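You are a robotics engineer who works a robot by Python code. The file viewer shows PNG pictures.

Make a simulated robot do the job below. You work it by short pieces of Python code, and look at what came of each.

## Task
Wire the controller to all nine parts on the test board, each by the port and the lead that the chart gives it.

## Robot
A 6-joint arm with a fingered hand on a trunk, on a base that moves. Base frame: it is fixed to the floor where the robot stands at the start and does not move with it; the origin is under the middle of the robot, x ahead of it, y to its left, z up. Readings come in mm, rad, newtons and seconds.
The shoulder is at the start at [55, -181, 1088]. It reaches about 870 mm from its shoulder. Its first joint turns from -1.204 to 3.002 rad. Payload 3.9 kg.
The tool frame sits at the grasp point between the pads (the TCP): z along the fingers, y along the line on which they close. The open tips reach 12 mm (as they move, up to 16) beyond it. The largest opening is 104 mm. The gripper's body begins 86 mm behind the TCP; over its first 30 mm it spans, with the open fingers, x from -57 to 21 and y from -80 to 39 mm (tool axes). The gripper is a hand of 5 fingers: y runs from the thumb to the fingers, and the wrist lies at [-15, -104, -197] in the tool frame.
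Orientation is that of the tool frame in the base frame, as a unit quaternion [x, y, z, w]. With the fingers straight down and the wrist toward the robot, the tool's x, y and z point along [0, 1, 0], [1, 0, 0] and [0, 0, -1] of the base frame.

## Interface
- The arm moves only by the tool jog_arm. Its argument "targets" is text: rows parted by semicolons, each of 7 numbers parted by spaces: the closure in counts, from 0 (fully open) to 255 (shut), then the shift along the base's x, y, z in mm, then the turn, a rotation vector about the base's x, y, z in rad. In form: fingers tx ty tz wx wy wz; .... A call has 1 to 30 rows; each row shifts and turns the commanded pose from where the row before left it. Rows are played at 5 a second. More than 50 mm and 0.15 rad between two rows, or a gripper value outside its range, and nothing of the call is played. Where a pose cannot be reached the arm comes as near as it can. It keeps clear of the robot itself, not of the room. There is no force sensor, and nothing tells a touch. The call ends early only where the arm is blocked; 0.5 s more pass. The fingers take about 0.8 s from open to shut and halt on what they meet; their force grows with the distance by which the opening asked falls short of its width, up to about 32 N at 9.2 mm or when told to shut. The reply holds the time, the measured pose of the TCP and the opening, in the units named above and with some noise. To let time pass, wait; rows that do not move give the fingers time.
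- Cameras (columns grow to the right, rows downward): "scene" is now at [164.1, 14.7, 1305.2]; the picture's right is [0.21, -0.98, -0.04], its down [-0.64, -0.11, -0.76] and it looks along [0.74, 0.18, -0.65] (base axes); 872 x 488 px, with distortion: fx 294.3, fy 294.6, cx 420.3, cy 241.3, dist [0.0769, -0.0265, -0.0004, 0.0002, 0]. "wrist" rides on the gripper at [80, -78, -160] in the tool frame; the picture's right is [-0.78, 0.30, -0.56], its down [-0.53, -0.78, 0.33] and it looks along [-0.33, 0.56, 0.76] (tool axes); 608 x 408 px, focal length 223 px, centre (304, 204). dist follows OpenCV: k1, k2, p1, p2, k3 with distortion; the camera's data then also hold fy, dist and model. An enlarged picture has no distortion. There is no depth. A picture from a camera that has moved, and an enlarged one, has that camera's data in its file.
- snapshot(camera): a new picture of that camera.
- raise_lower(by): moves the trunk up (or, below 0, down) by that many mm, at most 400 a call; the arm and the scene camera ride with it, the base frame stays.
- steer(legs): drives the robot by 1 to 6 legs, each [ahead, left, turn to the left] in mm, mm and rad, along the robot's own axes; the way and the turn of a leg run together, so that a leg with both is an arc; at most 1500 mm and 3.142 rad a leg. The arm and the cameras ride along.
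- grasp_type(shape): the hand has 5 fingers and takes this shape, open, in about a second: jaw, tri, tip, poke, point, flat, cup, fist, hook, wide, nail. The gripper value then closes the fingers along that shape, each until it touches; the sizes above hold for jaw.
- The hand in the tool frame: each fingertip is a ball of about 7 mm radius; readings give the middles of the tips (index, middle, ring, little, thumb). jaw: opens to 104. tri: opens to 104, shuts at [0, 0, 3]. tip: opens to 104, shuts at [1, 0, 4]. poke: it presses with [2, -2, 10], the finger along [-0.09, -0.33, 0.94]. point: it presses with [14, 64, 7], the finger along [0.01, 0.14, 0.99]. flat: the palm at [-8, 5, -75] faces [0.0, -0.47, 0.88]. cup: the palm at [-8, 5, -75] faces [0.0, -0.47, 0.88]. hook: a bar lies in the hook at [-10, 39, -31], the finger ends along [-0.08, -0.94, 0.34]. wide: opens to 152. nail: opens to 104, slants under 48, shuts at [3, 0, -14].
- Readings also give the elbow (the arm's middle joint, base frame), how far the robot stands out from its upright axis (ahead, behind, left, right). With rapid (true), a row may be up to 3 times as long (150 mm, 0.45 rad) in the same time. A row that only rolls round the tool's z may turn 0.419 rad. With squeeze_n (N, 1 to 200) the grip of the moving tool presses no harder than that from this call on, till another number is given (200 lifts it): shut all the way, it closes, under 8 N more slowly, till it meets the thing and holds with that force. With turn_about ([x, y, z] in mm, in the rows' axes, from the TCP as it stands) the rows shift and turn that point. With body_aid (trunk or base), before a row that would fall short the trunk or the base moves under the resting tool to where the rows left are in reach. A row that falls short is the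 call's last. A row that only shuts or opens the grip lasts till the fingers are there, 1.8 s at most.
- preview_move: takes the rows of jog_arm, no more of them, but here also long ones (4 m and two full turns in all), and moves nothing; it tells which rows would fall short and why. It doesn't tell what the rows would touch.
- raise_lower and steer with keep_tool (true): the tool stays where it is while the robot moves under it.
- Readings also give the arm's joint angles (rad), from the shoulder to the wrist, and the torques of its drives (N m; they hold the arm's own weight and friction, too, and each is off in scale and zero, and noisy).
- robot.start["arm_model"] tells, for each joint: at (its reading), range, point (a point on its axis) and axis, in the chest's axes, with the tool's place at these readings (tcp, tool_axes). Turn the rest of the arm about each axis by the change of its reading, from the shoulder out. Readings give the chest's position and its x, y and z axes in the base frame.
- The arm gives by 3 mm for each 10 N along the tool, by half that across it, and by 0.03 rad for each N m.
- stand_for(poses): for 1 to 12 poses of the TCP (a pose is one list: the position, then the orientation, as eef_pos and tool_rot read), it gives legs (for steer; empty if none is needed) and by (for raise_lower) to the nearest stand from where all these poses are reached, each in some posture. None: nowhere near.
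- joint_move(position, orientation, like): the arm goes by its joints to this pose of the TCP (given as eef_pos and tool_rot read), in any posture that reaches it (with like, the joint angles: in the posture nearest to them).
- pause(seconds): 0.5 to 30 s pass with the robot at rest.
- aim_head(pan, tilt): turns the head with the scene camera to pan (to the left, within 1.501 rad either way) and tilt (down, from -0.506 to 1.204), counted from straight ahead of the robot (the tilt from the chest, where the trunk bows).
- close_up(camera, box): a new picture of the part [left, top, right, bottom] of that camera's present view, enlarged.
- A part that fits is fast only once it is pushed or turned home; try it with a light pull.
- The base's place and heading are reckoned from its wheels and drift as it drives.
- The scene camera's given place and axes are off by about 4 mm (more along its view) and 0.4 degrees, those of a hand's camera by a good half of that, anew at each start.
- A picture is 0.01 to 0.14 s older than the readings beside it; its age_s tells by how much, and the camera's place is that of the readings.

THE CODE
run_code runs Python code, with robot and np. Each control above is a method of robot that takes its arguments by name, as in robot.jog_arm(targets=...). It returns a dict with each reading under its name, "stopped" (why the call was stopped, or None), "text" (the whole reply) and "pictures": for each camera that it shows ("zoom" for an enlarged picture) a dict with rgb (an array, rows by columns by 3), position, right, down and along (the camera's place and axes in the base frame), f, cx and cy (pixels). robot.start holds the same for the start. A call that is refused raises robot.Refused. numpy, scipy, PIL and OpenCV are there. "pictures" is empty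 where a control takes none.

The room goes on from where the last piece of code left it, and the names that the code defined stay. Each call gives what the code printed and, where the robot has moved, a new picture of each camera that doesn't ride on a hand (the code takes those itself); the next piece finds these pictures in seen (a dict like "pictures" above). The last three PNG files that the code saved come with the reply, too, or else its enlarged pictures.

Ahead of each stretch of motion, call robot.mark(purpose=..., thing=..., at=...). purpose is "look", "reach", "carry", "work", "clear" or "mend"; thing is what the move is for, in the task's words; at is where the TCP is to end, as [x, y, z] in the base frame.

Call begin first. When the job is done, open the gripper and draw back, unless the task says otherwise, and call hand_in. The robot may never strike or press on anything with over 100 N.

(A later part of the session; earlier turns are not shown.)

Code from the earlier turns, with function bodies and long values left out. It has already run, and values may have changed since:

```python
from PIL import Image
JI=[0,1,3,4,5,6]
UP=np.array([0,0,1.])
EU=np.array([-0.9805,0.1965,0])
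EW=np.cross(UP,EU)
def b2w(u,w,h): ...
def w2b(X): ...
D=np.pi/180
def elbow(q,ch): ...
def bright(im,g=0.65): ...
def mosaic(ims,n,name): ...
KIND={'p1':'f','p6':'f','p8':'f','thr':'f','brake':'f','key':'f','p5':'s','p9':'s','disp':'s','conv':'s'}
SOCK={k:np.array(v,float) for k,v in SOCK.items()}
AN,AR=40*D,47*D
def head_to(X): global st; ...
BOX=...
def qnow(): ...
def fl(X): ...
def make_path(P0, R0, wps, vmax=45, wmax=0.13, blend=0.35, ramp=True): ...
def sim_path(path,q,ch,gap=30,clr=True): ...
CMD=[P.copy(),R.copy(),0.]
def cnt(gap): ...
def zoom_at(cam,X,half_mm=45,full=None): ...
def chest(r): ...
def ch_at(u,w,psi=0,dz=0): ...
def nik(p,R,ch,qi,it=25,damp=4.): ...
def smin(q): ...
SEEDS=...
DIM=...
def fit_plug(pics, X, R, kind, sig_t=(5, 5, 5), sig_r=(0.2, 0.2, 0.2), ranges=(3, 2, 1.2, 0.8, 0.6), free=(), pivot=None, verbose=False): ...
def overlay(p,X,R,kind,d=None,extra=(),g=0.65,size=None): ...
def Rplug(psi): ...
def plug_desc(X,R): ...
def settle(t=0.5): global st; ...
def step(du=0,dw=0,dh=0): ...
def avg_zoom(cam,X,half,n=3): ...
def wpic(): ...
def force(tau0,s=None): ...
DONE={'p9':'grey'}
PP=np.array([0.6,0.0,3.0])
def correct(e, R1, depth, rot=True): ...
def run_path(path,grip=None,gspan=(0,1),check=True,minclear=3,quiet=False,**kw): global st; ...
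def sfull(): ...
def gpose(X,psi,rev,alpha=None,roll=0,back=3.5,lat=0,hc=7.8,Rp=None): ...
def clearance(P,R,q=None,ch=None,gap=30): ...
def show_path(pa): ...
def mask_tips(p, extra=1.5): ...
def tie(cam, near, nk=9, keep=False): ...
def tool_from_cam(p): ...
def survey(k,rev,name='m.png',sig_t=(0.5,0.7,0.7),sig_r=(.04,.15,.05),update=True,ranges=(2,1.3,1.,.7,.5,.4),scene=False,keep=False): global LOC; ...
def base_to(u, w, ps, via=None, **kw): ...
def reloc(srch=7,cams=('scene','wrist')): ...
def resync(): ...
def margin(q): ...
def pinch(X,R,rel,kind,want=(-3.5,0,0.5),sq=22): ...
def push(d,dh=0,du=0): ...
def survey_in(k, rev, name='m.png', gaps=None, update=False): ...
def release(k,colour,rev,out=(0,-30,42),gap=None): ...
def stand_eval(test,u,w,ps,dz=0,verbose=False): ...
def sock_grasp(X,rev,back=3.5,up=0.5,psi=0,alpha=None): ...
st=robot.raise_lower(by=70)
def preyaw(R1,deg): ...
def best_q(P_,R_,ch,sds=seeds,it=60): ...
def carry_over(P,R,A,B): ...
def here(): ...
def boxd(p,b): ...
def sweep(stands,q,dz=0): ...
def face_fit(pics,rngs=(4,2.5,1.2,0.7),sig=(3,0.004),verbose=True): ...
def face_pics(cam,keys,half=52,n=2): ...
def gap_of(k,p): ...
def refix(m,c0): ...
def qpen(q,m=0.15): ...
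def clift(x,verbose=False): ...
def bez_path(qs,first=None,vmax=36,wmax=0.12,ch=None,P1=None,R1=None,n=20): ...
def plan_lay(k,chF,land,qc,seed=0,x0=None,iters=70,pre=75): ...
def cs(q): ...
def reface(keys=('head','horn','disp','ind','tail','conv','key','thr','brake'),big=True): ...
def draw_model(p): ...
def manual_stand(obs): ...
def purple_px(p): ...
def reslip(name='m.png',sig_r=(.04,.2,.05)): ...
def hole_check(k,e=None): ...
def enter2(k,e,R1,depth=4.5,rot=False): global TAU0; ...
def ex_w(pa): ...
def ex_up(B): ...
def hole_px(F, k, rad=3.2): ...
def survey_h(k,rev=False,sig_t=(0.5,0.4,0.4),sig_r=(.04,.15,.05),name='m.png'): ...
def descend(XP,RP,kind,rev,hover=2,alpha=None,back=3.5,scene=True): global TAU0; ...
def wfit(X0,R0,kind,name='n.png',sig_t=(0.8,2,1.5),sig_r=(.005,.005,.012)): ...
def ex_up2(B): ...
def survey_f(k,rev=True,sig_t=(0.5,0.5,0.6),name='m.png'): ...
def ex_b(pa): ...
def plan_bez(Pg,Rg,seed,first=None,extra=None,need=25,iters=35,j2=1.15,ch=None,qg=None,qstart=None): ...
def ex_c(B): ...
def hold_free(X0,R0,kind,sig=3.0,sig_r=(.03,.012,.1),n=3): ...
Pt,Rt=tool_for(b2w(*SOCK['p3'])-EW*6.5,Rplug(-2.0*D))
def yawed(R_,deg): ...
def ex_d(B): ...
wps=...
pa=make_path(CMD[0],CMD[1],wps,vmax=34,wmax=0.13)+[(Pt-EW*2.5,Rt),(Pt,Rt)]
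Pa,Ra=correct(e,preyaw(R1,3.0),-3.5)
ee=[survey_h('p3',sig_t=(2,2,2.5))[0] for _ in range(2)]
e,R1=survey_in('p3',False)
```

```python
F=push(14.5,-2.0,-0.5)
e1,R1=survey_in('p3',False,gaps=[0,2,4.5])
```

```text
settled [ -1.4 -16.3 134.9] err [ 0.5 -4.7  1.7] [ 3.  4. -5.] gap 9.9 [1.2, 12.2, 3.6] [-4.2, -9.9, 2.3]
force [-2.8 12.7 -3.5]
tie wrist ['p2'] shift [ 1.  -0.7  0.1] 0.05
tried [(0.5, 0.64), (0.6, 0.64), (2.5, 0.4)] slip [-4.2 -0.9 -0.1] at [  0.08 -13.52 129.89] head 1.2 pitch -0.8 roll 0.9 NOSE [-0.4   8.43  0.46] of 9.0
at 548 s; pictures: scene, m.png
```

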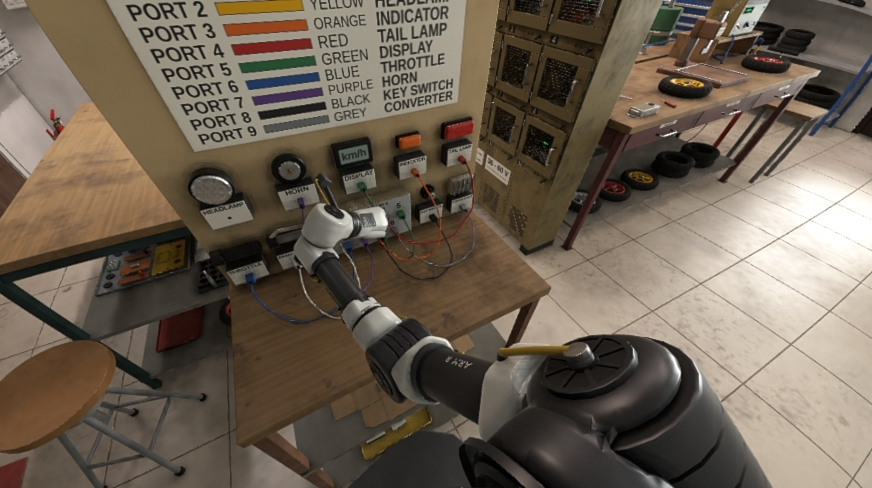

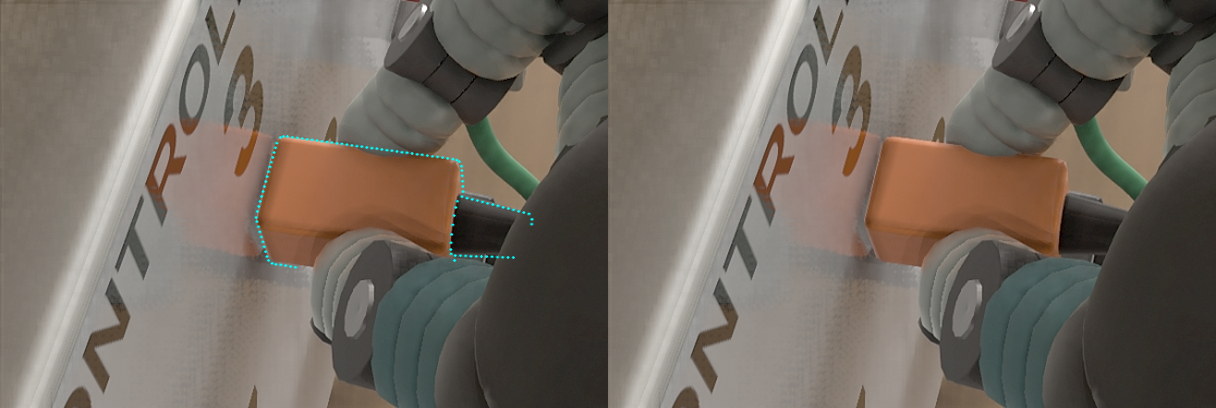

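```python
F=push(3.0,0.2,-0.8)
c=b2w(*SOCK['p3']); Fw=avg_zoom('wrist',c-EW*8,18,3); e1,R1=survey_in('p3',False,gaps=[0,1],name=None); Image.fromarray(bright(Fw['rgb'],0.6)).resize((1216,816),Image.LANCZOS).save('m.png')
```

```text
settled [ -2.9 -15.1 134.1] err [-0.2 -6.5  0.7] [ 7.  4. -7.] gap 9.7 [1.2, 12.2, 3.6] [-4.7, -8.5, 1.4]
force [-3.6 15.4 -4. ]
tie wrist ['p2'] shift [ 0.3 -0.5 -0.1] 0.02
tried [(0.2, 0.64), (0.2, 0.65)] slip [-5.5 -1.   0. ] at [ -0.12 -13.18 129.48] head 0.3 pitch -2.0 roll 1.6 NOSE [-0.24  8.75 -0.43] of 9.0
at 549 s; pictures: scene, m.png
```

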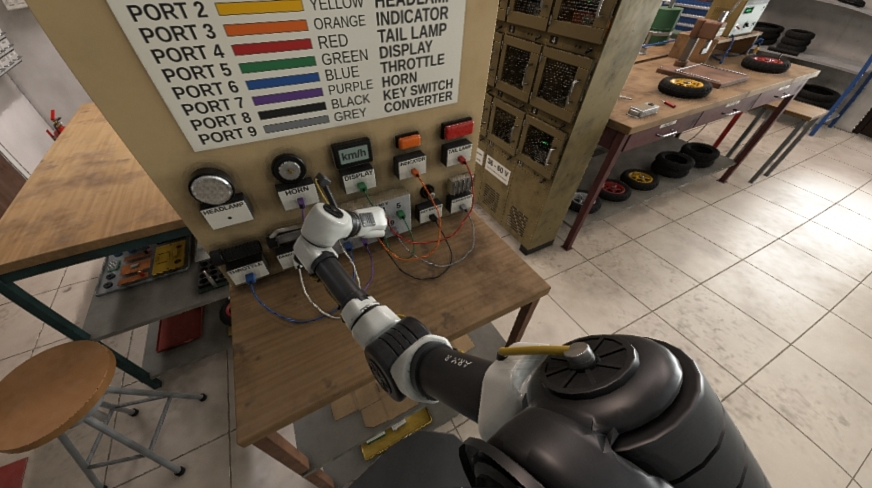

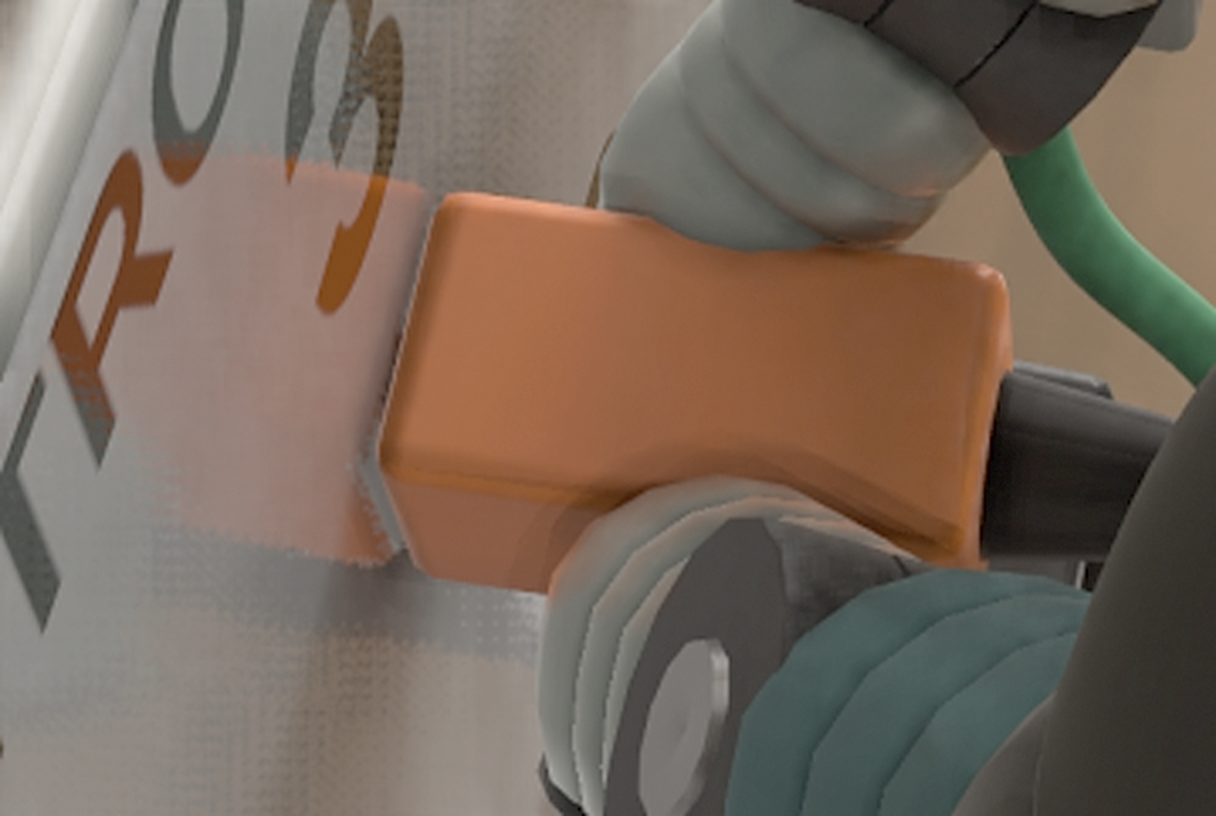

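```python
F=push(-11.0,2.0,1.6)
tw=tie('wrist',c,10); im0=gap_of('p3',tw(mask_tips(avg_zoom('wrist',c-EW*12,26,3))))
if F[1]<0.5:
    release('p3','orange',False,out=(-14,-52,42),gap=DIM['r']['W']+10)
    tw=tie('wrist',c,10); ims=[gap_of(k,tw(mask_tips(avg_zoom('wrist',b2w(*SOCK[k])-EW*12,26,3)))) for k in('p3','p4','p7','p1','p6')]
    mosaic(ims+[wpic()['rgb']],3,'m.png')
```

```text
settled [ -2. -17. 134.] err [-0.9  2.6 -1.4] [ 1.  4. -2.] gap 9.5 [1.2, 12.2, 3.6] [-4.0, -9.2, 2.2]
force [-3.2  0.3 -1.3]
tie wrist [] shift [0. 0. 0.] None
SEAT p3    gap -1.5 at [ -0.45 -11.45 128.9 ] head 0.7 pitch 0.3 roll -1.5 [0.69]
settled [-17.6 -70.6 175.3] err [-2.5  1.  -2.1] [-0.  1.  2.] gap 23.9 [0.4, 19.0, 4.1] [0.1, -19.4, 2.9]
tie wrist ['p2'] shift [ 0.5 -0.7 -0.1] 0.04
SEAT p3    gap 0.32 at [ -0.06 -13.27 129.09] head -0.6 pitch 0.6 roll -2.0 [0.82]
SEAT p4    gap 0.65 at [ 48.04 -13.6  129.19] head -0.5 pitch 1.0 roll 0.7 [0.81]
SEAT p7    gap 0.53 at [-24.26 -13.48  73.02] head -0.6 pitch 1.3 roll -4.8 [0.82]
SEAT p1    gap -0.13 at [-95.94 -12.87 129.22] head 1.5 pitch -0.2 roll -1.4 [0.66]
SEAT p6    gap -0.15 at [-71.99 -12.85  73.15] head -0.0 pitch 0.7 roll 3.2 [0.79]
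at 554 s; pictures: scene, m.png
```

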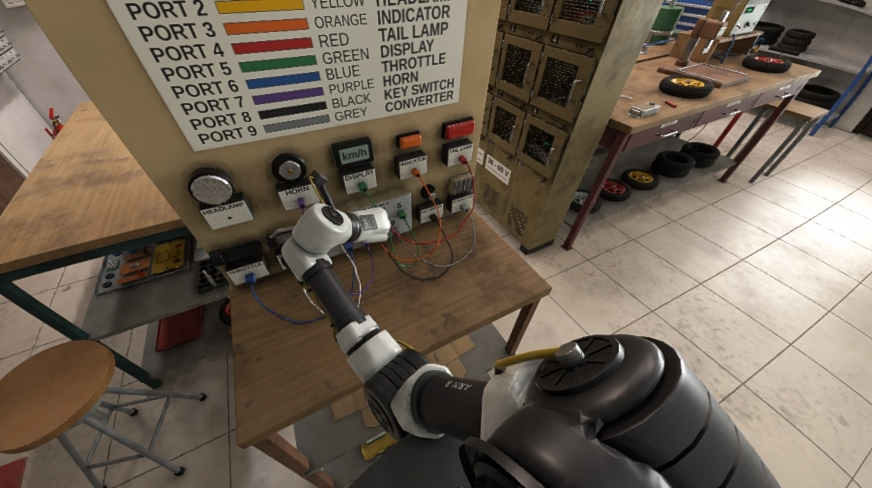

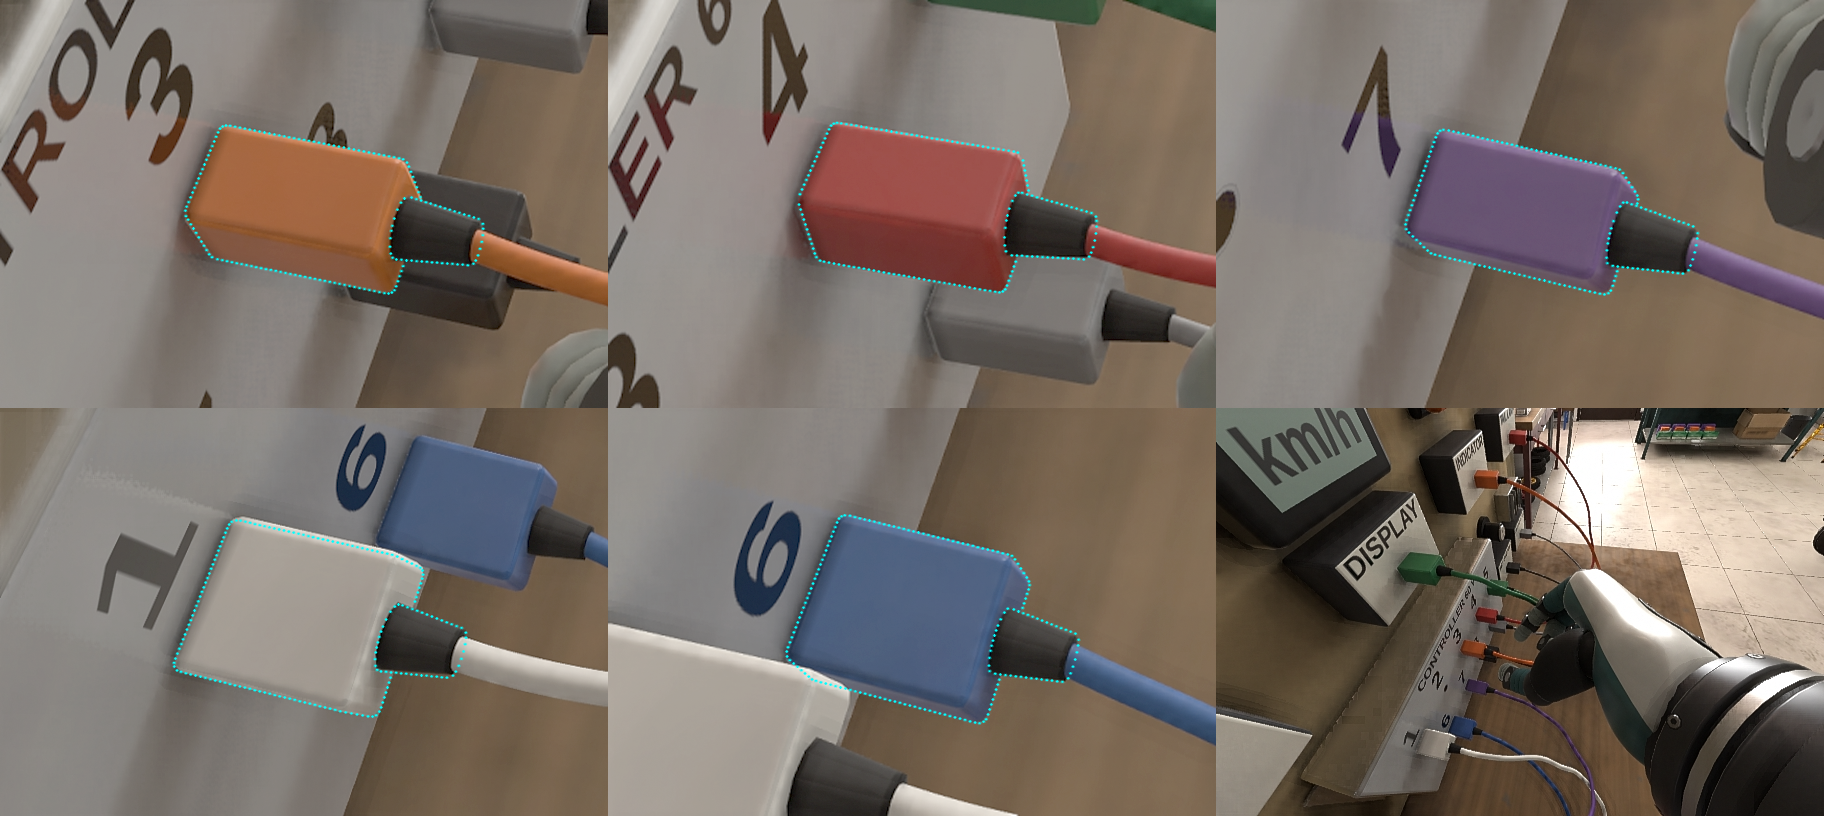

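```python
ST=(170,-780,28); Xt=b2w(*SOCK['tail'])-EW*13.4
Pg,Rg=sock_grasp(Xt,True,back=5.0,up=0.5,alpha=52*D)
stand_eval({'g':((Pg+EW*8,Rg),'Ri'),'pre':((Pg-EW*190+UP*50,Rg),'Ri'),'pre2':((Pg-EW*120+UP*50,Rg),'Ri')},*ST,0,True)
Ppre=Pg-EW*170+UP*55-EU*40; Pn,Rn=carry_over(Ppre,Rg,ST,here()); print(w2b(Pn).round())
def ex_e(B):
    lim=np.interp(B[:,2],[170,290],[-190,-95]); return float(0.03*np.maximum(B[1:-1,1]-lim[1:-1],0).sum())
wps=plan_bez(Pn,Rn,'Ri',first=[(step(-3,-55,22),yawed(CMD[1],22))],extra=ex_e,iters=45)
pa=make_path(CMD[0],CMD[1],wps,vmax=44,wmax=0.138); show_path(pa)
qn_=sim_path(pa,qnow(),chest(st))['Q'][-1]; sweep([here(),ST],qn_)
```

```text
{'g': 0.45, 'pre': -1.0, 'pre2': -1.0}
[  48. -141.  304.]
Traceback (most recent call last):
  File "code269", line 7, in <module>
    wps=plan_bez(Pn,Rn,'Ri',first=[(step(-3,-55,22),yawed(CMD[1],22))],extra=ex_e,iters=45)
  File "code257", line 4, in plan_bez
    qg,e_=nik(Pg,Rg,ch,np.array(SEEDS[seed]) if qg is None else qg,80); assert e_<0.5 and margin(qg)>0.03,(qg,e_)
                                                                               ^^^^^^^^^^^^^^^^^^^^^^^^^^
AssertionError: (array([ 0.039,  1.223,  2.311,  1.009, -0.855, -0.723]), np.float64(48.70954117292035))
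at 554 s; pictures: none, as the robot has not moved
```

```python
chT=ch_at(ST[0],ST[1],ST[2]*D,0)
for yaw in(-25,-45,-65):
    for B_ in((270,-170,290),(230,-150,290),(280,-220,270)):
        q,e_=nik(b2w(*B_),yawed(Rg,yaw),chT,np.array([0.3,0.5,2.0,0.3,-1.2,-0.7]),80); print(yaw,B_,q.round(2),round(e_,1),round(margin(q),2),round(smin(q)),w2b(carry_over(b2w(*B_),Rg,ST,here())[0]).round())
```

```text
-25 (270, -170, 290) [ 0.26  0.53  2.28  0.24 -1.48 -0.69] 0.0 0.23 44 [  60. -135.  290.]
-25 (230, -150, 290) [ 0.41  0.27  2.16  0.08 -1.52 -0.89] 0.0 0.36 64 [  27. -105.  290.]
-25 (280, -220, 270) [ 0.05  0.62  2.45  0.2  -1.43 -0.56] 0.0 0.06 28 [  57. -186.  270.]
-45 (270, -170, 290) [ 0.43  0.13  2.13 -0.33 -1.59 -0.79] 0.0 0.36 75 [  60. -135.  290.]
-45 (230, -150, 290) [ 0.51 -0.01  1.99 -0.44 -1.51 -0.83] 0.0 0.27 88 [  27. -105.  290.]
-45 (280, -220, 270) [ 0.28  0.07  2.29 -0.39 -1.6  -0.82] 0.0 0.22 64 [  57. -186.  270.]
-65 (270, -170, 290) [ 0.53 -0.03  1.9  -0.75 -1.57 -0.62] 0.0 0.26 98 [  60. -135.  290.]
-65 (230, -150, 290) [ 0.6  -0.11  1.75 -0.83 -1.5  -0.57] 0.0 0.22 103 [  27. -105.  290.]
-65 (280, -220, 270) [ 0.39 -0.11  2.07 -0.81 -1.56 -0.67] 0.0 0.11 88 [  57. -186.  270.]
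at 554 s; pictures: none, as the robot has not moved
```

```python
SEEDS['W']=[0.35,0.25,2.2,-0.1,-1.55,-0.75]
Pn,Rn=carry_over(b2w(270,-175,290),yawed(Rg,-38),ST,here())
wps=plan_bez(Pn,Rn,'W',first=[(step(-3,-55,22),yawed(CMD[1],22))],extra=ex_e,iters=45)
pa=make_path(CMD[0],CMD[1],wps,vmax=44,wmax=0.138); show_path(pa)
qn_=sim_path(pa,qnow(),chest(st))['Q'][-1]; sweep([here(),ST],qn_)
```

```text
bez cost 5.1 penalty 0.0 [ 0.31 -0.11  1.91 -0.71 -1.49  1.51] [ 0.38  0.24  2.2  -0.14 -1.59 -0.79]
ok True n 22 dq 0.16 margin 0.07 (52.011545822377, 'itip', 'pl_p3') smin 64 j2max 0.24
[[ -16.  -17.    1.   20.   31.   38.   42.   46.   49.   53.   58.]
 [ -79. -114. -139. -152. -159. -159. -156. -151. -145. -140. -139.]
 [ 180.  194.  234.  265.  279.  285.  286.  285.  283.  283.  288.]
 [ -98.  -88.  -85.  -89.  -93.  -94.  -92.  -84.  -72.  -54.  -38.]
 [-116. -169. -204. -224. -239. -251. -263. -274. -285. -296. -305.]
 [ 354.  367.  396.  410.  407.  395.  380.  363.  347.  333.  326.]]
[ 170 -780   28] base 58 table arm 99 ('itip', 'pl_disp') hand [ 174. -160.  291.] [ 272. -169.  291.]
at 554 s; pictures: none, as the robot has not moved
```

```python
robot.mark(purpose='mend',thing='red plug in the tail lamp, not quite home',at=fl(Pg))
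run_path(pa,grip=cnt(DIM['r']['W']+13))
base_to(ST[0],ST[1],ST[2]*D); resync(); head_to(b2w(200,-60,150))
def reface2(rngs=(5,3,1.5,0.8),keys=('head','horn','disp','ind','tail','conv','key','thr','brake')):
    FP=face_pics('scene',keys,half=56,n=1); fx,m,n_=face_fit(FP,rngs=rngs,sig=(8,0.012))
    if n_>200: refix(m,next(iter(FP.values()))['position'])
    return n_
reloc(10,cams=('scene',)); reface2(); reface2((1.5,0.8))
full=sfull(); Image.fromarray(draw_model(zoom_at('scene',b2w(100,0,170),230,full))).save('m.png')
```

```text
sim True 22 margin 0.07 dq 0.16 smin 64 clear 52 ('itip', 'pl_p3') q [ 0.38  0.24  2.2  -0.14 -1.59 -0.79]
t 559.2 q [ 0.38  0.24  2.19 -0.14 -1.58 -0.79]
steer [[-204.8  -313.73    0.26]] None False [ 164.351 -780.988    0.48 ]
settled [ 264.  -173.   289.4] err [-5.6  3.9 -0.6] [ 7. -2.  7.] gap 26.1 [-0.3, 20.3, 3.8] [-0.1, -20.7, 3.2]
reloc [2] shift [ 1.125 -0.81  -0.001] rms 0.03
reloc [2] shift [-0.028  0.03   0.001] rms 0.03
robot [ 165.571 -781.468    0.481]
faces {'head': 68, 'horn': 63, 'disp': 62, 'ind': 64, 'tail': 32, 'conv': 4, 'thr': 61, 'brake': 63} inliers 412 / 417 m [ 0.6 -0.5  0.1] [-0.2 -0.4  0.9]
robot [ 166.  -781.9   27.6]
faces {'head': 66, 'horn': 63, 'disp': 63, 'ind': 63, 'tail': 32, 'conv': 4, 'thr': 61, 'brake': 63} inliers 413 / 415 m [ 0.2 -0.1  0.3] [ 0.  -0.4 -0.1]
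robot [ 166.  -782.    27.6]
at 564 s; pictures: scene, m.png
```

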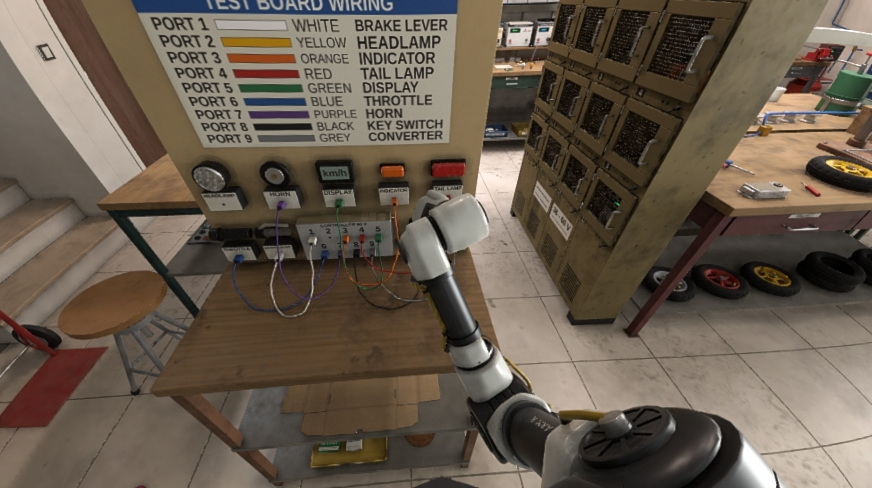

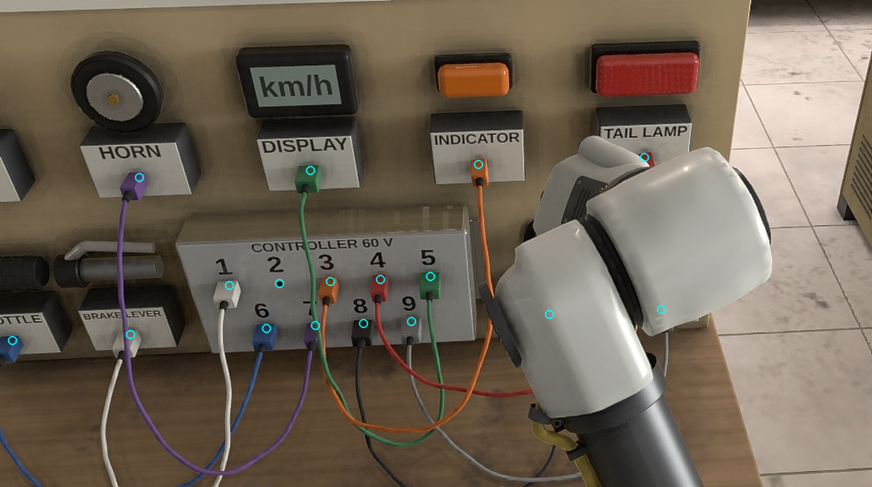

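```python
BOX['up2']=((-350,60),(-3,45),(285,360)); BOX['up3']=((60,350),(8,45),(285,360))
Xt=b2w(*SOCK['tail'])-EW*13.4; Pg,Rg=sock_grasp(Xt,True,back=5.0,up=0.5,alpha=52*D)
wps=plan_bez(Pg+UP*30-EW*22,Rg,'Ri',iters=20,need=18)+[(Pg+UP*13-EW*5,Rg)]
pa=make_path(CMD[0],CMD[1],wps,vmax=40,wmax=0.135)+[(Pg+UP*5-EW*1,Rg),(Pg+UP*1,Rg)]; print(np.array([w2b(p) for p,_ in pa]).round().T)
run_path(pa); settle(); TAU0=np.array(st['joint torques'])[JI]
def wtie(keys):
    FPw=face_pics('wrist',keys,half=55,n=2); return face_fit(FPw,rngs=(2.5,1.2,0.7),sig=(1.5,0.003))[0]
def in_socket_fit(k,F):
    kind=KIND[k]; X0=b2w(*SOCK[k])-EW*(DIM[kind]['L']/2+0.7); old=dict(DIM[kind]); DIM[kind].update(nl=0.02,cl=0.01,ch=0.0)
    try:
        X,R,inf=fit_plug([F],X0,Rplug(0),kind,sig_t=(0.4,1.5,1.5),sig_r=(.04,.04,.03),ranges=(3,2,1.3,1,.7,.5,.4)); P_,R_=tool_from_cam(F)
        tips=[(P_+R_@np.array(t),7) for t in (st['fingertips'][0],st['fingertips'][4])]; im=overlay(F,X,R,kind,None,tips,g=0.55)
    finally: DIM[kind]=old
    rel=R.T@(P_+R_@PP-X); print(plug_desc(X,R),inf['inl'],'pinch',rel.round(1)); return X,R,rel,im
fx=wtie(['tail','ind','key','conv']); F=fx(mask_tips(avg_zoom('wrist',Xt,30,3))); X,R,rel,im=in_socket_fit('tail',F); mosaic([im,wpic()['rgb']],2,'m.png')
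```

```text
bez cost 5.1 penalty 0.0 [ 0.38  0.24  2.19 -0.14 -1.59 -0.79] [ 0.51  0.84  1.65  1.08 -1.09 -1.33]
[[ 267.  271.  277.  282.  286.  289.  292.  298.  300.  300.  300.  300.]
 [-165. -149. -127. -104.  -82.  -64.  -50.  -36.  -22.  -13.   -9.   -8.]
 [ 289.  289.  289.  289.  288.  286.  282.  280.  271.  262.  254.  250.]]
sim True 12 margin 0.32 dq 0.24 smin 64 clear 6 ('itip', 'pl_tail') q [ 0.56  0.77  1.51  1.07 -1.07 -1.45]
t 567.4 q [ 0.55  0.77  1.52  1.06 -1.08 -1.44]
settled [301.   -9.9 248.8] err [ 1.2 -1.4 -1.1] [6. 1. 1.] gap 26.1 [-0.3, 20.3, 3.8] [-0.1, -20.7, 3.2]
faces {'tail': 34, 'ind': 57, 'key': 56, 'conv': 62} inliers 205 / 209 m [-0.8 -1.9  1.2] [ 0.4  2.  -0.8]
at [299.88  -1.63 245.46] head 1.0 pitch 2.9 roll -4.4 [0.67] pinch [-5.   0.   2.5]
at 568 s; pictures: scene, m.png
```

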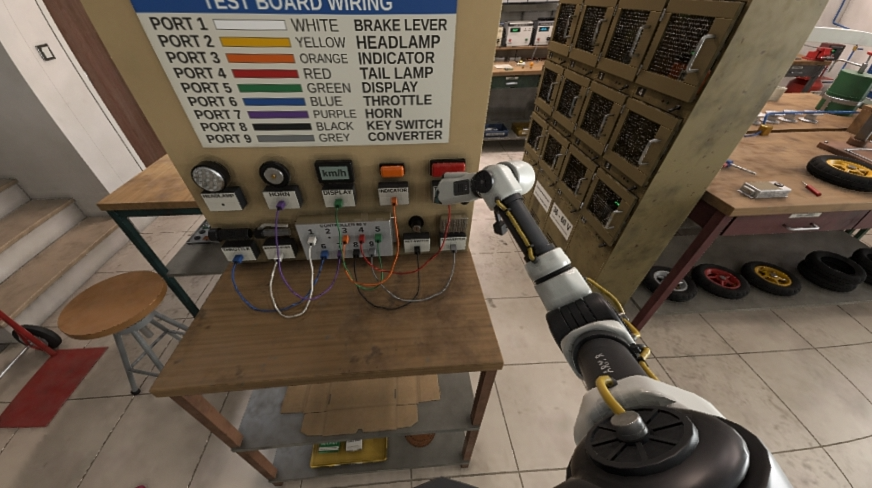

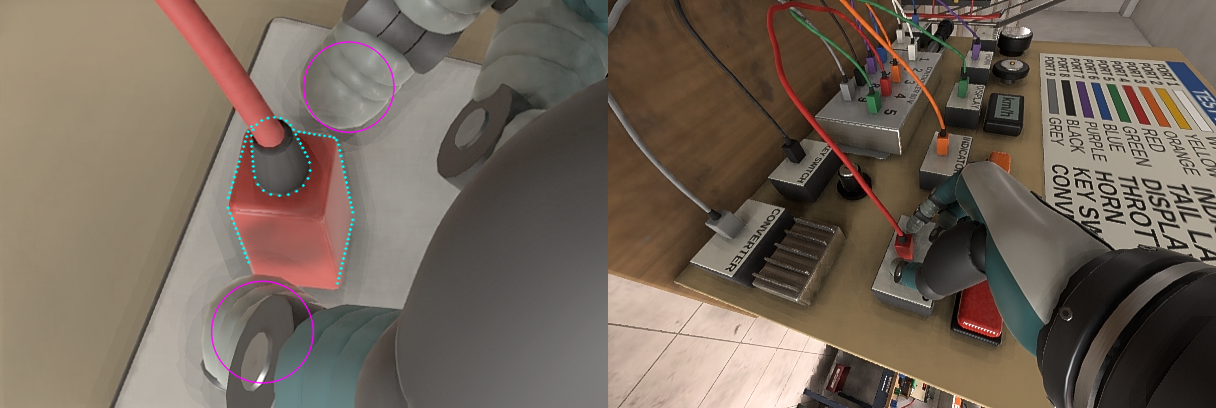

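```python
pinch(X,R,rel,'r',want=(-5,0,1.0),sq=24); print(force(TAU0))
Fp=push(10.5,0.5,0.0)
fx=wtie(['tail','ind','key','conv']); F=fx(mask_tips(avg_zoom('wrist',Xt,28,3))); X1,R1,rel1,im=in_socket_fit('tail',F); Image.fromarray(im).save('m.png')
```

```text
settled [301.6  -8.8 247.9] err [ 1.7 -0.3 -0.5] [6. 1. 1.] gap 13.8 [0.9, 10.9, 2.8] [-0.1, -10.8, 2.1]
[-0.3  0.8  0.1]
settled [300.7  -6.6 249.1] err [ 0.8 -8.6  0.2] [ 9. -1.  3.] gap 14.1 [0.9, 10.9, 2.8] [2.9, -10.7, 2.3]
force [ 0.  17.2 -0.5]
faces {'tail': 40, 'ind': 59, 'key': 61, 'conv': 62} inliers 218 / 222 m [-0.5 -1.5  0.8] [-0.1  0.8  1.2]
at [299.67  -1.69 246.58] head 0.3 pitch -0.0 roll -0.6 [0.73] pinch [-2.   0.1  1.6]
at 572 s; pictures: scene, m.png
```

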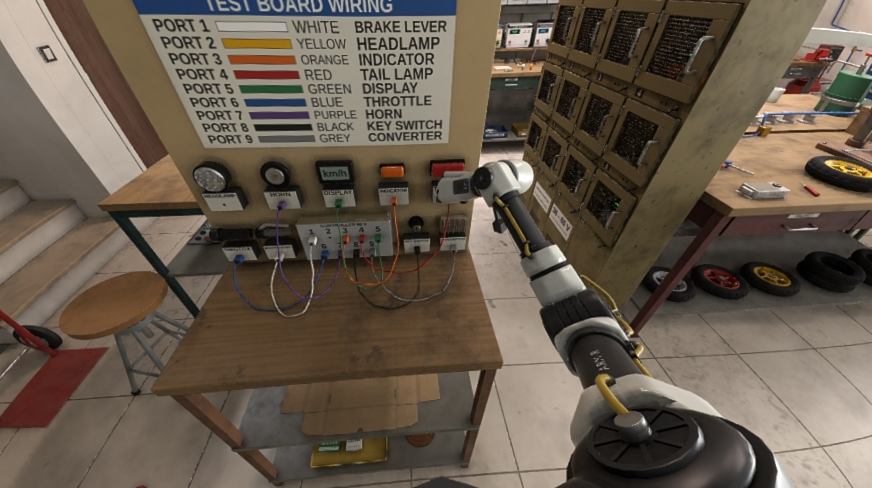

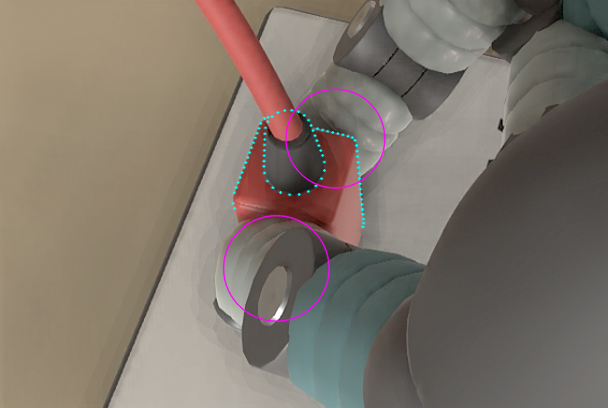

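```python
Fp=push(-12.2,0.0,0.0)
fx=wtie(['tail','ind','key','conv']); F=fx(mask_tips(avg_zoom('wrist',Xt,28,3))); X1,R1,rel1,im0=in_socket_fit('tail',F)
release('tail','red',True,out=(0,-40,40))
fx=wtie(['tail','ind','key','conv']); ims=[gap_of(k,fx(mask_tips(avg_zoom('wrist',b2w(*SOCK[k])-EW*12,26,3)))) for k in('tail','ind','key','conv')]; mosaic(ims,2,'m.png')
```

```text
settled [301.3  -9.3 249.4] err [1.4 0.8 0.5] [ 2. -2.  1.] gap 13.6 [0.9, 10.9, 2.8] [-0.3, -10.2, 1.7]
force [ 1.4 -4.4 -0.2]
faces {'tail': 42, 'ind': 57, 'key': 60, 'conv': 62} inliers 214 / 221 m [-1.  -1.   0.9] [ 0.7  0.5 -1.7]
at [299.88  -1.69 245.98] head 0.8 pitch 1.4 roll -1.8 [0.73] pinch [-4.7 -0.2  0.7]
settled [300.6 -50.8 288.4] err [ 0.7 -0.7 -0.5] [ 6. -2.  2.] gap 28.0 [0.4, 20.3, 4.2] [-0.4, -20.4, 3.7]
faces {'tail': 60, 'ind': 64, 'key': 56, 'conv': 62} inliers 241 / 242 m [ 0.3 -0.9 -0.3] [ 0.2 -0.7 -0. ]
SEAT tail  gap 0.38 at [300.05  -1.37 245.99] head 0.3 pitch 1.8 roll -2.7 [0.82]
SEAT ind   gap 0.25 at [149.91  -1.24 246.17] head 0.7 pitch 1.5 roll -2.8 [0.8]
SEAT key   gap 0.14 at [211.95  -1.22  63.11] head 1.1 pitch -0.9 roll 0.3 [0.81]
SEAT conv  gap 0.66 at [327.41  -1.75  63.35] head -1.0 pitch 0.8 roll -0.7 [0.8]
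at 577 s; pictures: scene, m.png
```

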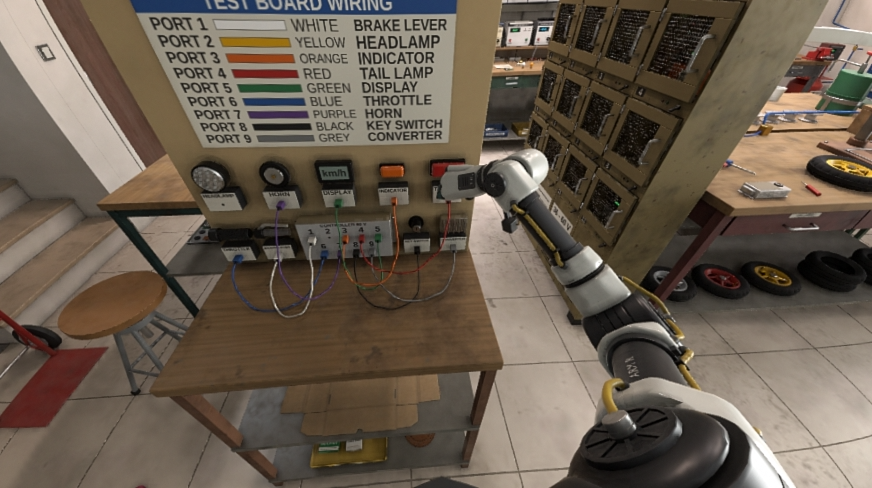

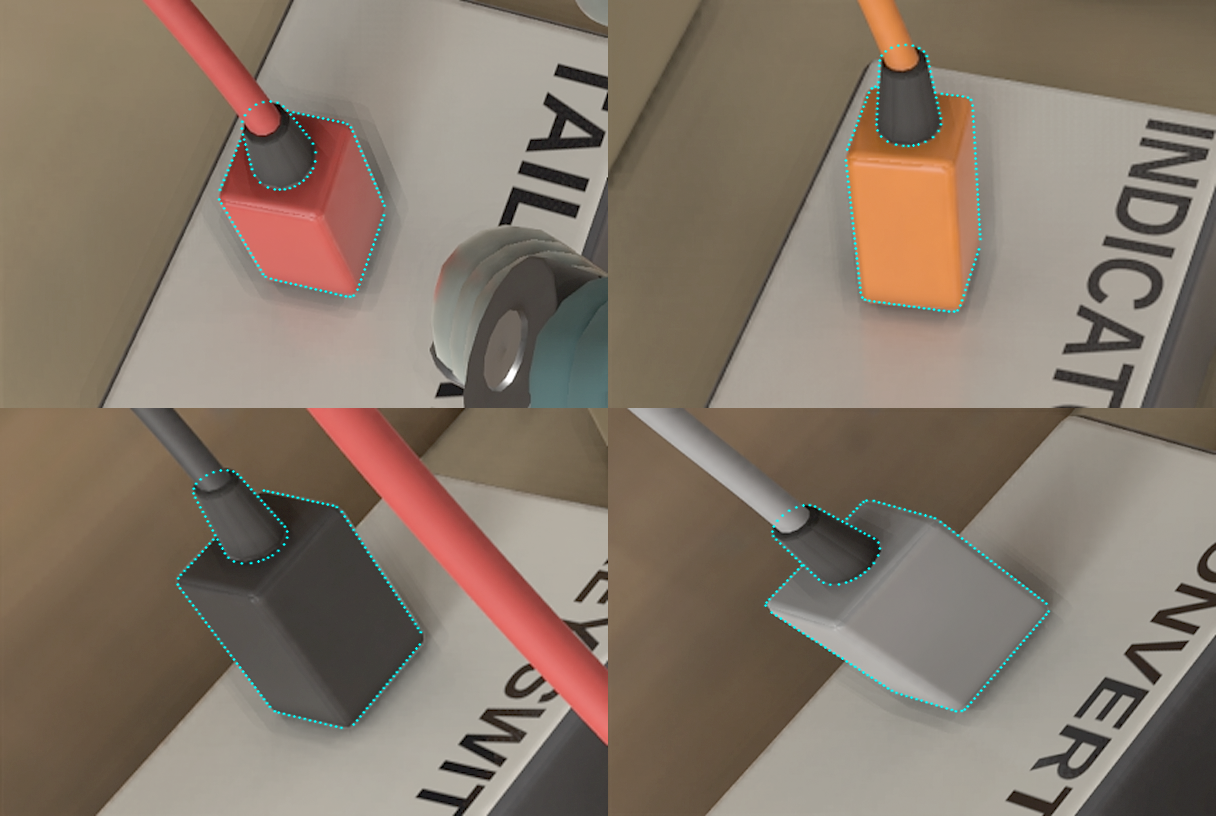

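```python
XYF=b2w(-136,178,8.1); res=[]
Pg,Rg=gpose(XYF,90*D,True); SEEDS['Y']=[0.6,0.3,1.0,0.8,-0.8,-1.5]
for (u,w) in((745,100),(745,200),(735,300),(700,400),(650,450),(620,520),(620,620)):
  for ps in(80,95,110,125,140):
    for dz in(0,-120,-240):
        ch_=ch_at(u,w,ps*D,dz); m,q=best_q(Pg,Rg,ch_,[np.array(SEEDS[k]) for k in('Y','Ri','Rp')],40)
        if q is not None:
            cl=clearance(Pg,Rg,q,ch_); cl=[c for c in cl if c[2]!='table' or c[1] in('elbow','fore','w5','upper')]
            res.append((round(m,2),u,w,ps,dz,q.round(2),elbow(q,ch_).round(),cl[:1]))
res.sort(key=lambda r:-r[0]); print(*res[:16],sep='\n')
```

```text
(np.float64(0.33), 620, 520, 140, -120, array([ 0.86,  0.13,  0.85,  0.11, -0.72, -1.08]), array([264., 452., 146.]), [])
(np.float64(0.28), 700, 400, 140, -120, array([ 0.84,  0.4 ,  0.84,  0.5 , -0.74, -1.34]), array([293., 402., 156.]), [])
(np.float64(0.24), 650, 450, 140, -120, array([ 0.76,  0.28,  1.01,  0.3 , -0.79, -1.17]), array([276., 433., 127.]), [])
(np.float64(0.2), 735, 300, 140, -120, array([ 0.77,  0.6 ,  0.87,  0.79, -0.78, -1.49]), array([307., 367., 161.]), [])
(np.float64(0.16), 745, 200, 140, -120, array([ 0.6 ,  0.81,  0.95,  1.08, -0.79, -1.58]), array([313., 345., 166.]), [])
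(np.float64(0.11), 650, 450, 125, -240, array([ 1.12, -0.02,  0.76,  0.18, -0.91, -1.27]), array([282., 410., 101.]), [])
(np.float64(0.1), 745, 200, 125, -240, array([ 1.12,  0.46,  0.74,  0.73, -1.04, -1.66]), array([315., 303., 116.]), [])
(np.float64(0.09), 745, 100, 125, -240, array([ 1.04,  0.65,  0.81,  0.93, -1.12, -1.74]), array([315., 269., 110.]), [])
(np.float64(0.07), 745, 100, 140, -120, array([ 0.42,  1.02,  0.95,  1.46, -0.76, -1.74]), array([316., 316., 192.]), [])
(np.float64(0.04), 620, 520, 125, -240, array([ 1.23, -0.14,  0.51,  0.03, -0.76, -1.15]), array([269., 443., 137.]), [])
(np.float64(0.0), 745, 100, 140, -240, array([ 0.41,  1.2 ,  1.16,  1.42, -0.87, -1.46]), array([310., 349., 119.]), [])
(np.float64(-0.01), 745, 200, 140, -240, array([ 0.67,  0.91,  1.16,  1.01, -1.  , -1.36]), array([298., 362.,  78.]), [])
(np.float64(-0.05), 735, 300, 125, -240, array([ 1.25,  0.28,  0.54,  0.56, -0.9 , -1.6 ]), array([312., 339., 145.]), [])
(np.float64(-0.06), 735, 300, 140, -240, array([ 0.85,  0.66,  1.08,  0.71, -1.04, -1.32]), array([291., 373.,  68.]), [])
(np.float64(-0.09), 700, 400, 140, -240, array([ 0.93,  0.43,  1.05,  0.44, -1.03, -1.23]), array([277., 401.,  62.]), [])
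(np.float64(-0.1), 700, 400, 125, -240, array([ 1.29,  0.1 ,  0.45,  0.36, -0.79, -1.45]), array([299., 384., 154.]), [])
at 577 s; pictures: none, as the robot has not moved
```

```python
ty={'y':((Pg,Rg),'Y'),'yup':((Pg+UP*60,Rg),'Y'),'yfar':((Pg-EU*25,Rg),'Y')}; SEEDS['Y']=[0.8,0.3,0.9,0.3,-0.75,-1.2]; res=[]
for (u,w) in((720,380),(690,430),(660,470),(640,520),(640,580)):
  for ps in(135,142,150,158,166):
    for dz in(0,-50,-100):
        o=stand_eval(ty,u,w,ps,dz); res.append((min(o.values()),u,w,ps,dz,round(boxd((u,w),BOX['table'])-284),round(boxd((u,w),BOX['bench'])-284)))
res.sort(reverse=True); print(*res[:10],sep='\n'); print([r for r in res if r[4]==0][:4])
```

```text
(0.3, 640, 520, 166, -100, 107, 86)
(0.29, 660, 470, 150, -100, 84, 106)
(0.27, 660, 470, 158, -100, 84, 106)
(0.26, 640, 520, 150, -100, 107, 86)
(0.25, 640, 580, 166, -100, 156, 86)
(0.25, 640, 520, 158, -100, 107, 86)
(0.21, 690, 430, 158, -100, 81, 136)
(0.19, 640, 520, 166, -50, 107, 86)
(0.18, 690, 430, 150, -100, 81, 136)
(0.18, 660, 470, 158, -50, 84, 106)
[(0.03, 640, 520, 166, 0, 107, 86), (0.01, 660, 470, 166, 0, 84, 106), (-0.03, 660, 470, 158, 0, 84, 106), (-0.07, 690, 430, 166, 0, 81, 136)]
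at 577 s; pictures: none, as the robot has not moved
```

```python
SY=(655,485,156); chY=ch_at(SY[0],SY[1],SY[2]*D,0); stand_eval(ty,*SY,-100,True)
for B_ in((170,200,250),(120,200,250),(200,150,250)):
  for yaw in(0,-25):
    q,e_=nik(b2w(*B_),yawed(Rg,yaw),chY,np.array([0.4,0.4,1.9,0.3,-1.0,-1.0]),80); print(B_,yaw,q.round(2),round(e_,1),round(margin(q),2),round(smin(q)),w2b(carry_over(b2w(*B_),Rg,SY,here())[0]).round(),clearance(b2w(*B_),yawed(Rg,yaw),q,chY)[0])
print(qnow().round(2))
```

```text
{'y': 0.26, 'yup': 0.33, 'yfar': 0.32}
(170, 200, 250) 0 [ 0.28  0.02  2.29 -0.28 -1.6  -0.86] 0.0 0.18 63 [ 244. -225.  250.] (95.0, 'mcp1', 'board')
(170, 200, 250) -25 [ 0.39 -0.2   2.04 -0.81 -1.53 -0.64] 0.0 0.02 88 [ 244. -225.  250.] (58.492917840663196, 'w5', 'postR')
(120, 200, 250) 0 [ 0.27  0.29  2.22 -0.06 -1.56 -0.67] 0.0 0.29 59 [ 275. -186.  250.] (95.00000000000003, 'mcp1', 'board')
(120, 200, 250) -25 [ 0.42  0.01  1.98 -0.63 -1.58 -0.55] 0.0 0.24 91 [ 275. -186.  250.] (57.37890741192086, 'w5', 'postR')
(200, 150, 250) 0 [ 0.37 -0.23  2.15 -0.48 -1.5  -0.97] 0.0 -0.03 77 [ 186. -217.  250.] (42.747178353071405, 'palm', 'postR')
(200, 150, 250) -25 [ 0.45 -0.35  1.88 -0.96 -1.44 -0.59] 0.0 -0.1 93 [ 186. -217.  250.] (19.778221623542386, 'palm', 'postR')
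[ 0.43  0.92  1.76  1.1  -1.06 -1.23]
at 577 s; pictures: none, as the robot has not moved
```

```python
import inspect
print(st['text']); print(here(), w2b(CMD[0]), CMD[2]); print(DIM['r'], DONE, PP, AR, AN)
s=inspect.getsource if False else None
full=sfull(); Image.fromarray(bright(full['rgb'],0.8)).resize((1744,976),Image.LANCZOS).save('a.png')
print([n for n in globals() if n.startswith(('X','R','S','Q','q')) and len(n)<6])
```

```text
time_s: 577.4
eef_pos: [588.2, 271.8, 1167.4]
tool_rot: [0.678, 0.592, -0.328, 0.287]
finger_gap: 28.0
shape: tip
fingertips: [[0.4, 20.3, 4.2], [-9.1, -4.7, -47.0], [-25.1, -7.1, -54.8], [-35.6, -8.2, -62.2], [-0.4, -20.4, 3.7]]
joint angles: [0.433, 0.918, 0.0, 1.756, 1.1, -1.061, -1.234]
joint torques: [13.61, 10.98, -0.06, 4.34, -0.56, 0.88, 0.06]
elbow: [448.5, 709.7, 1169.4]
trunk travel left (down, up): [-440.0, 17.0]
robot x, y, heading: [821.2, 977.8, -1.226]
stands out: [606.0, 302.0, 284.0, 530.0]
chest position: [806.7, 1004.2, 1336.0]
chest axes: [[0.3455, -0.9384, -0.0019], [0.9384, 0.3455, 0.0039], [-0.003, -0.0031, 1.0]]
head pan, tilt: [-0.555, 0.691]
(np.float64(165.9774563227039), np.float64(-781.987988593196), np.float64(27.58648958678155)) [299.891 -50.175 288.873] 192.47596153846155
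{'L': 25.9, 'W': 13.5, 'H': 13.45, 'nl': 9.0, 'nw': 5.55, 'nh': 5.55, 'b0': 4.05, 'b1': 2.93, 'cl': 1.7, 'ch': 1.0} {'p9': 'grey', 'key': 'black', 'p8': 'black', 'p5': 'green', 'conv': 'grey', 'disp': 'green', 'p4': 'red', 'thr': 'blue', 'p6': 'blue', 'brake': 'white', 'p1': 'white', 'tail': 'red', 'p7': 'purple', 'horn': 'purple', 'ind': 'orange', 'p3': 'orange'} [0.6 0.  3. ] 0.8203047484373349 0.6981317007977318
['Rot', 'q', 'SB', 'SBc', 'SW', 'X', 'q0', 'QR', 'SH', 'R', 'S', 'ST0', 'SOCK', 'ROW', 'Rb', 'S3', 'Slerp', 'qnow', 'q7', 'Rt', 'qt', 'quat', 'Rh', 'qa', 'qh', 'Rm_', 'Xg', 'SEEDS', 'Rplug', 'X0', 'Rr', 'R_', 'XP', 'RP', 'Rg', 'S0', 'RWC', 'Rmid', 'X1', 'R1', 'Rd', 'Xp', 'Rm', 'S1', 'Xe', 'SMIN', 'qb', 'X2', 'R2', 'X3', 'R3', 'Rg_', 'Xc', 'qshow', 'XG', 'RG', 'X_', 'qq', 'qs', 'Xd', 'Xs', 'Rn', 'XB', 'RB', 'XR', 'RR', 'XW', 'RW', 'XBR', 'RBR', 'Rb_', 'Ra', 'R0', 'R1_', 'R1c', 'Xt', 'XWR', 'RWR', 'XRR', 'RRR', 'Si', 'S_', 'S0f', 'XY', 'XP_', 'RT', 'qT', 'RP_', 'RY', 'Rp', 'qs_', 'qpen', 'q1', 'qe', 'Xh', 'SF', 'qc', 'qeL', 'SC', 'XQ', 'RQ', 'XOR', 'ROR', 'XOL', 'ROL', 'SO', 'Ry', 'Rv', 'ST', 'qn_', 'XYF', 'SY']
at 577 s; pictures: a.png
```

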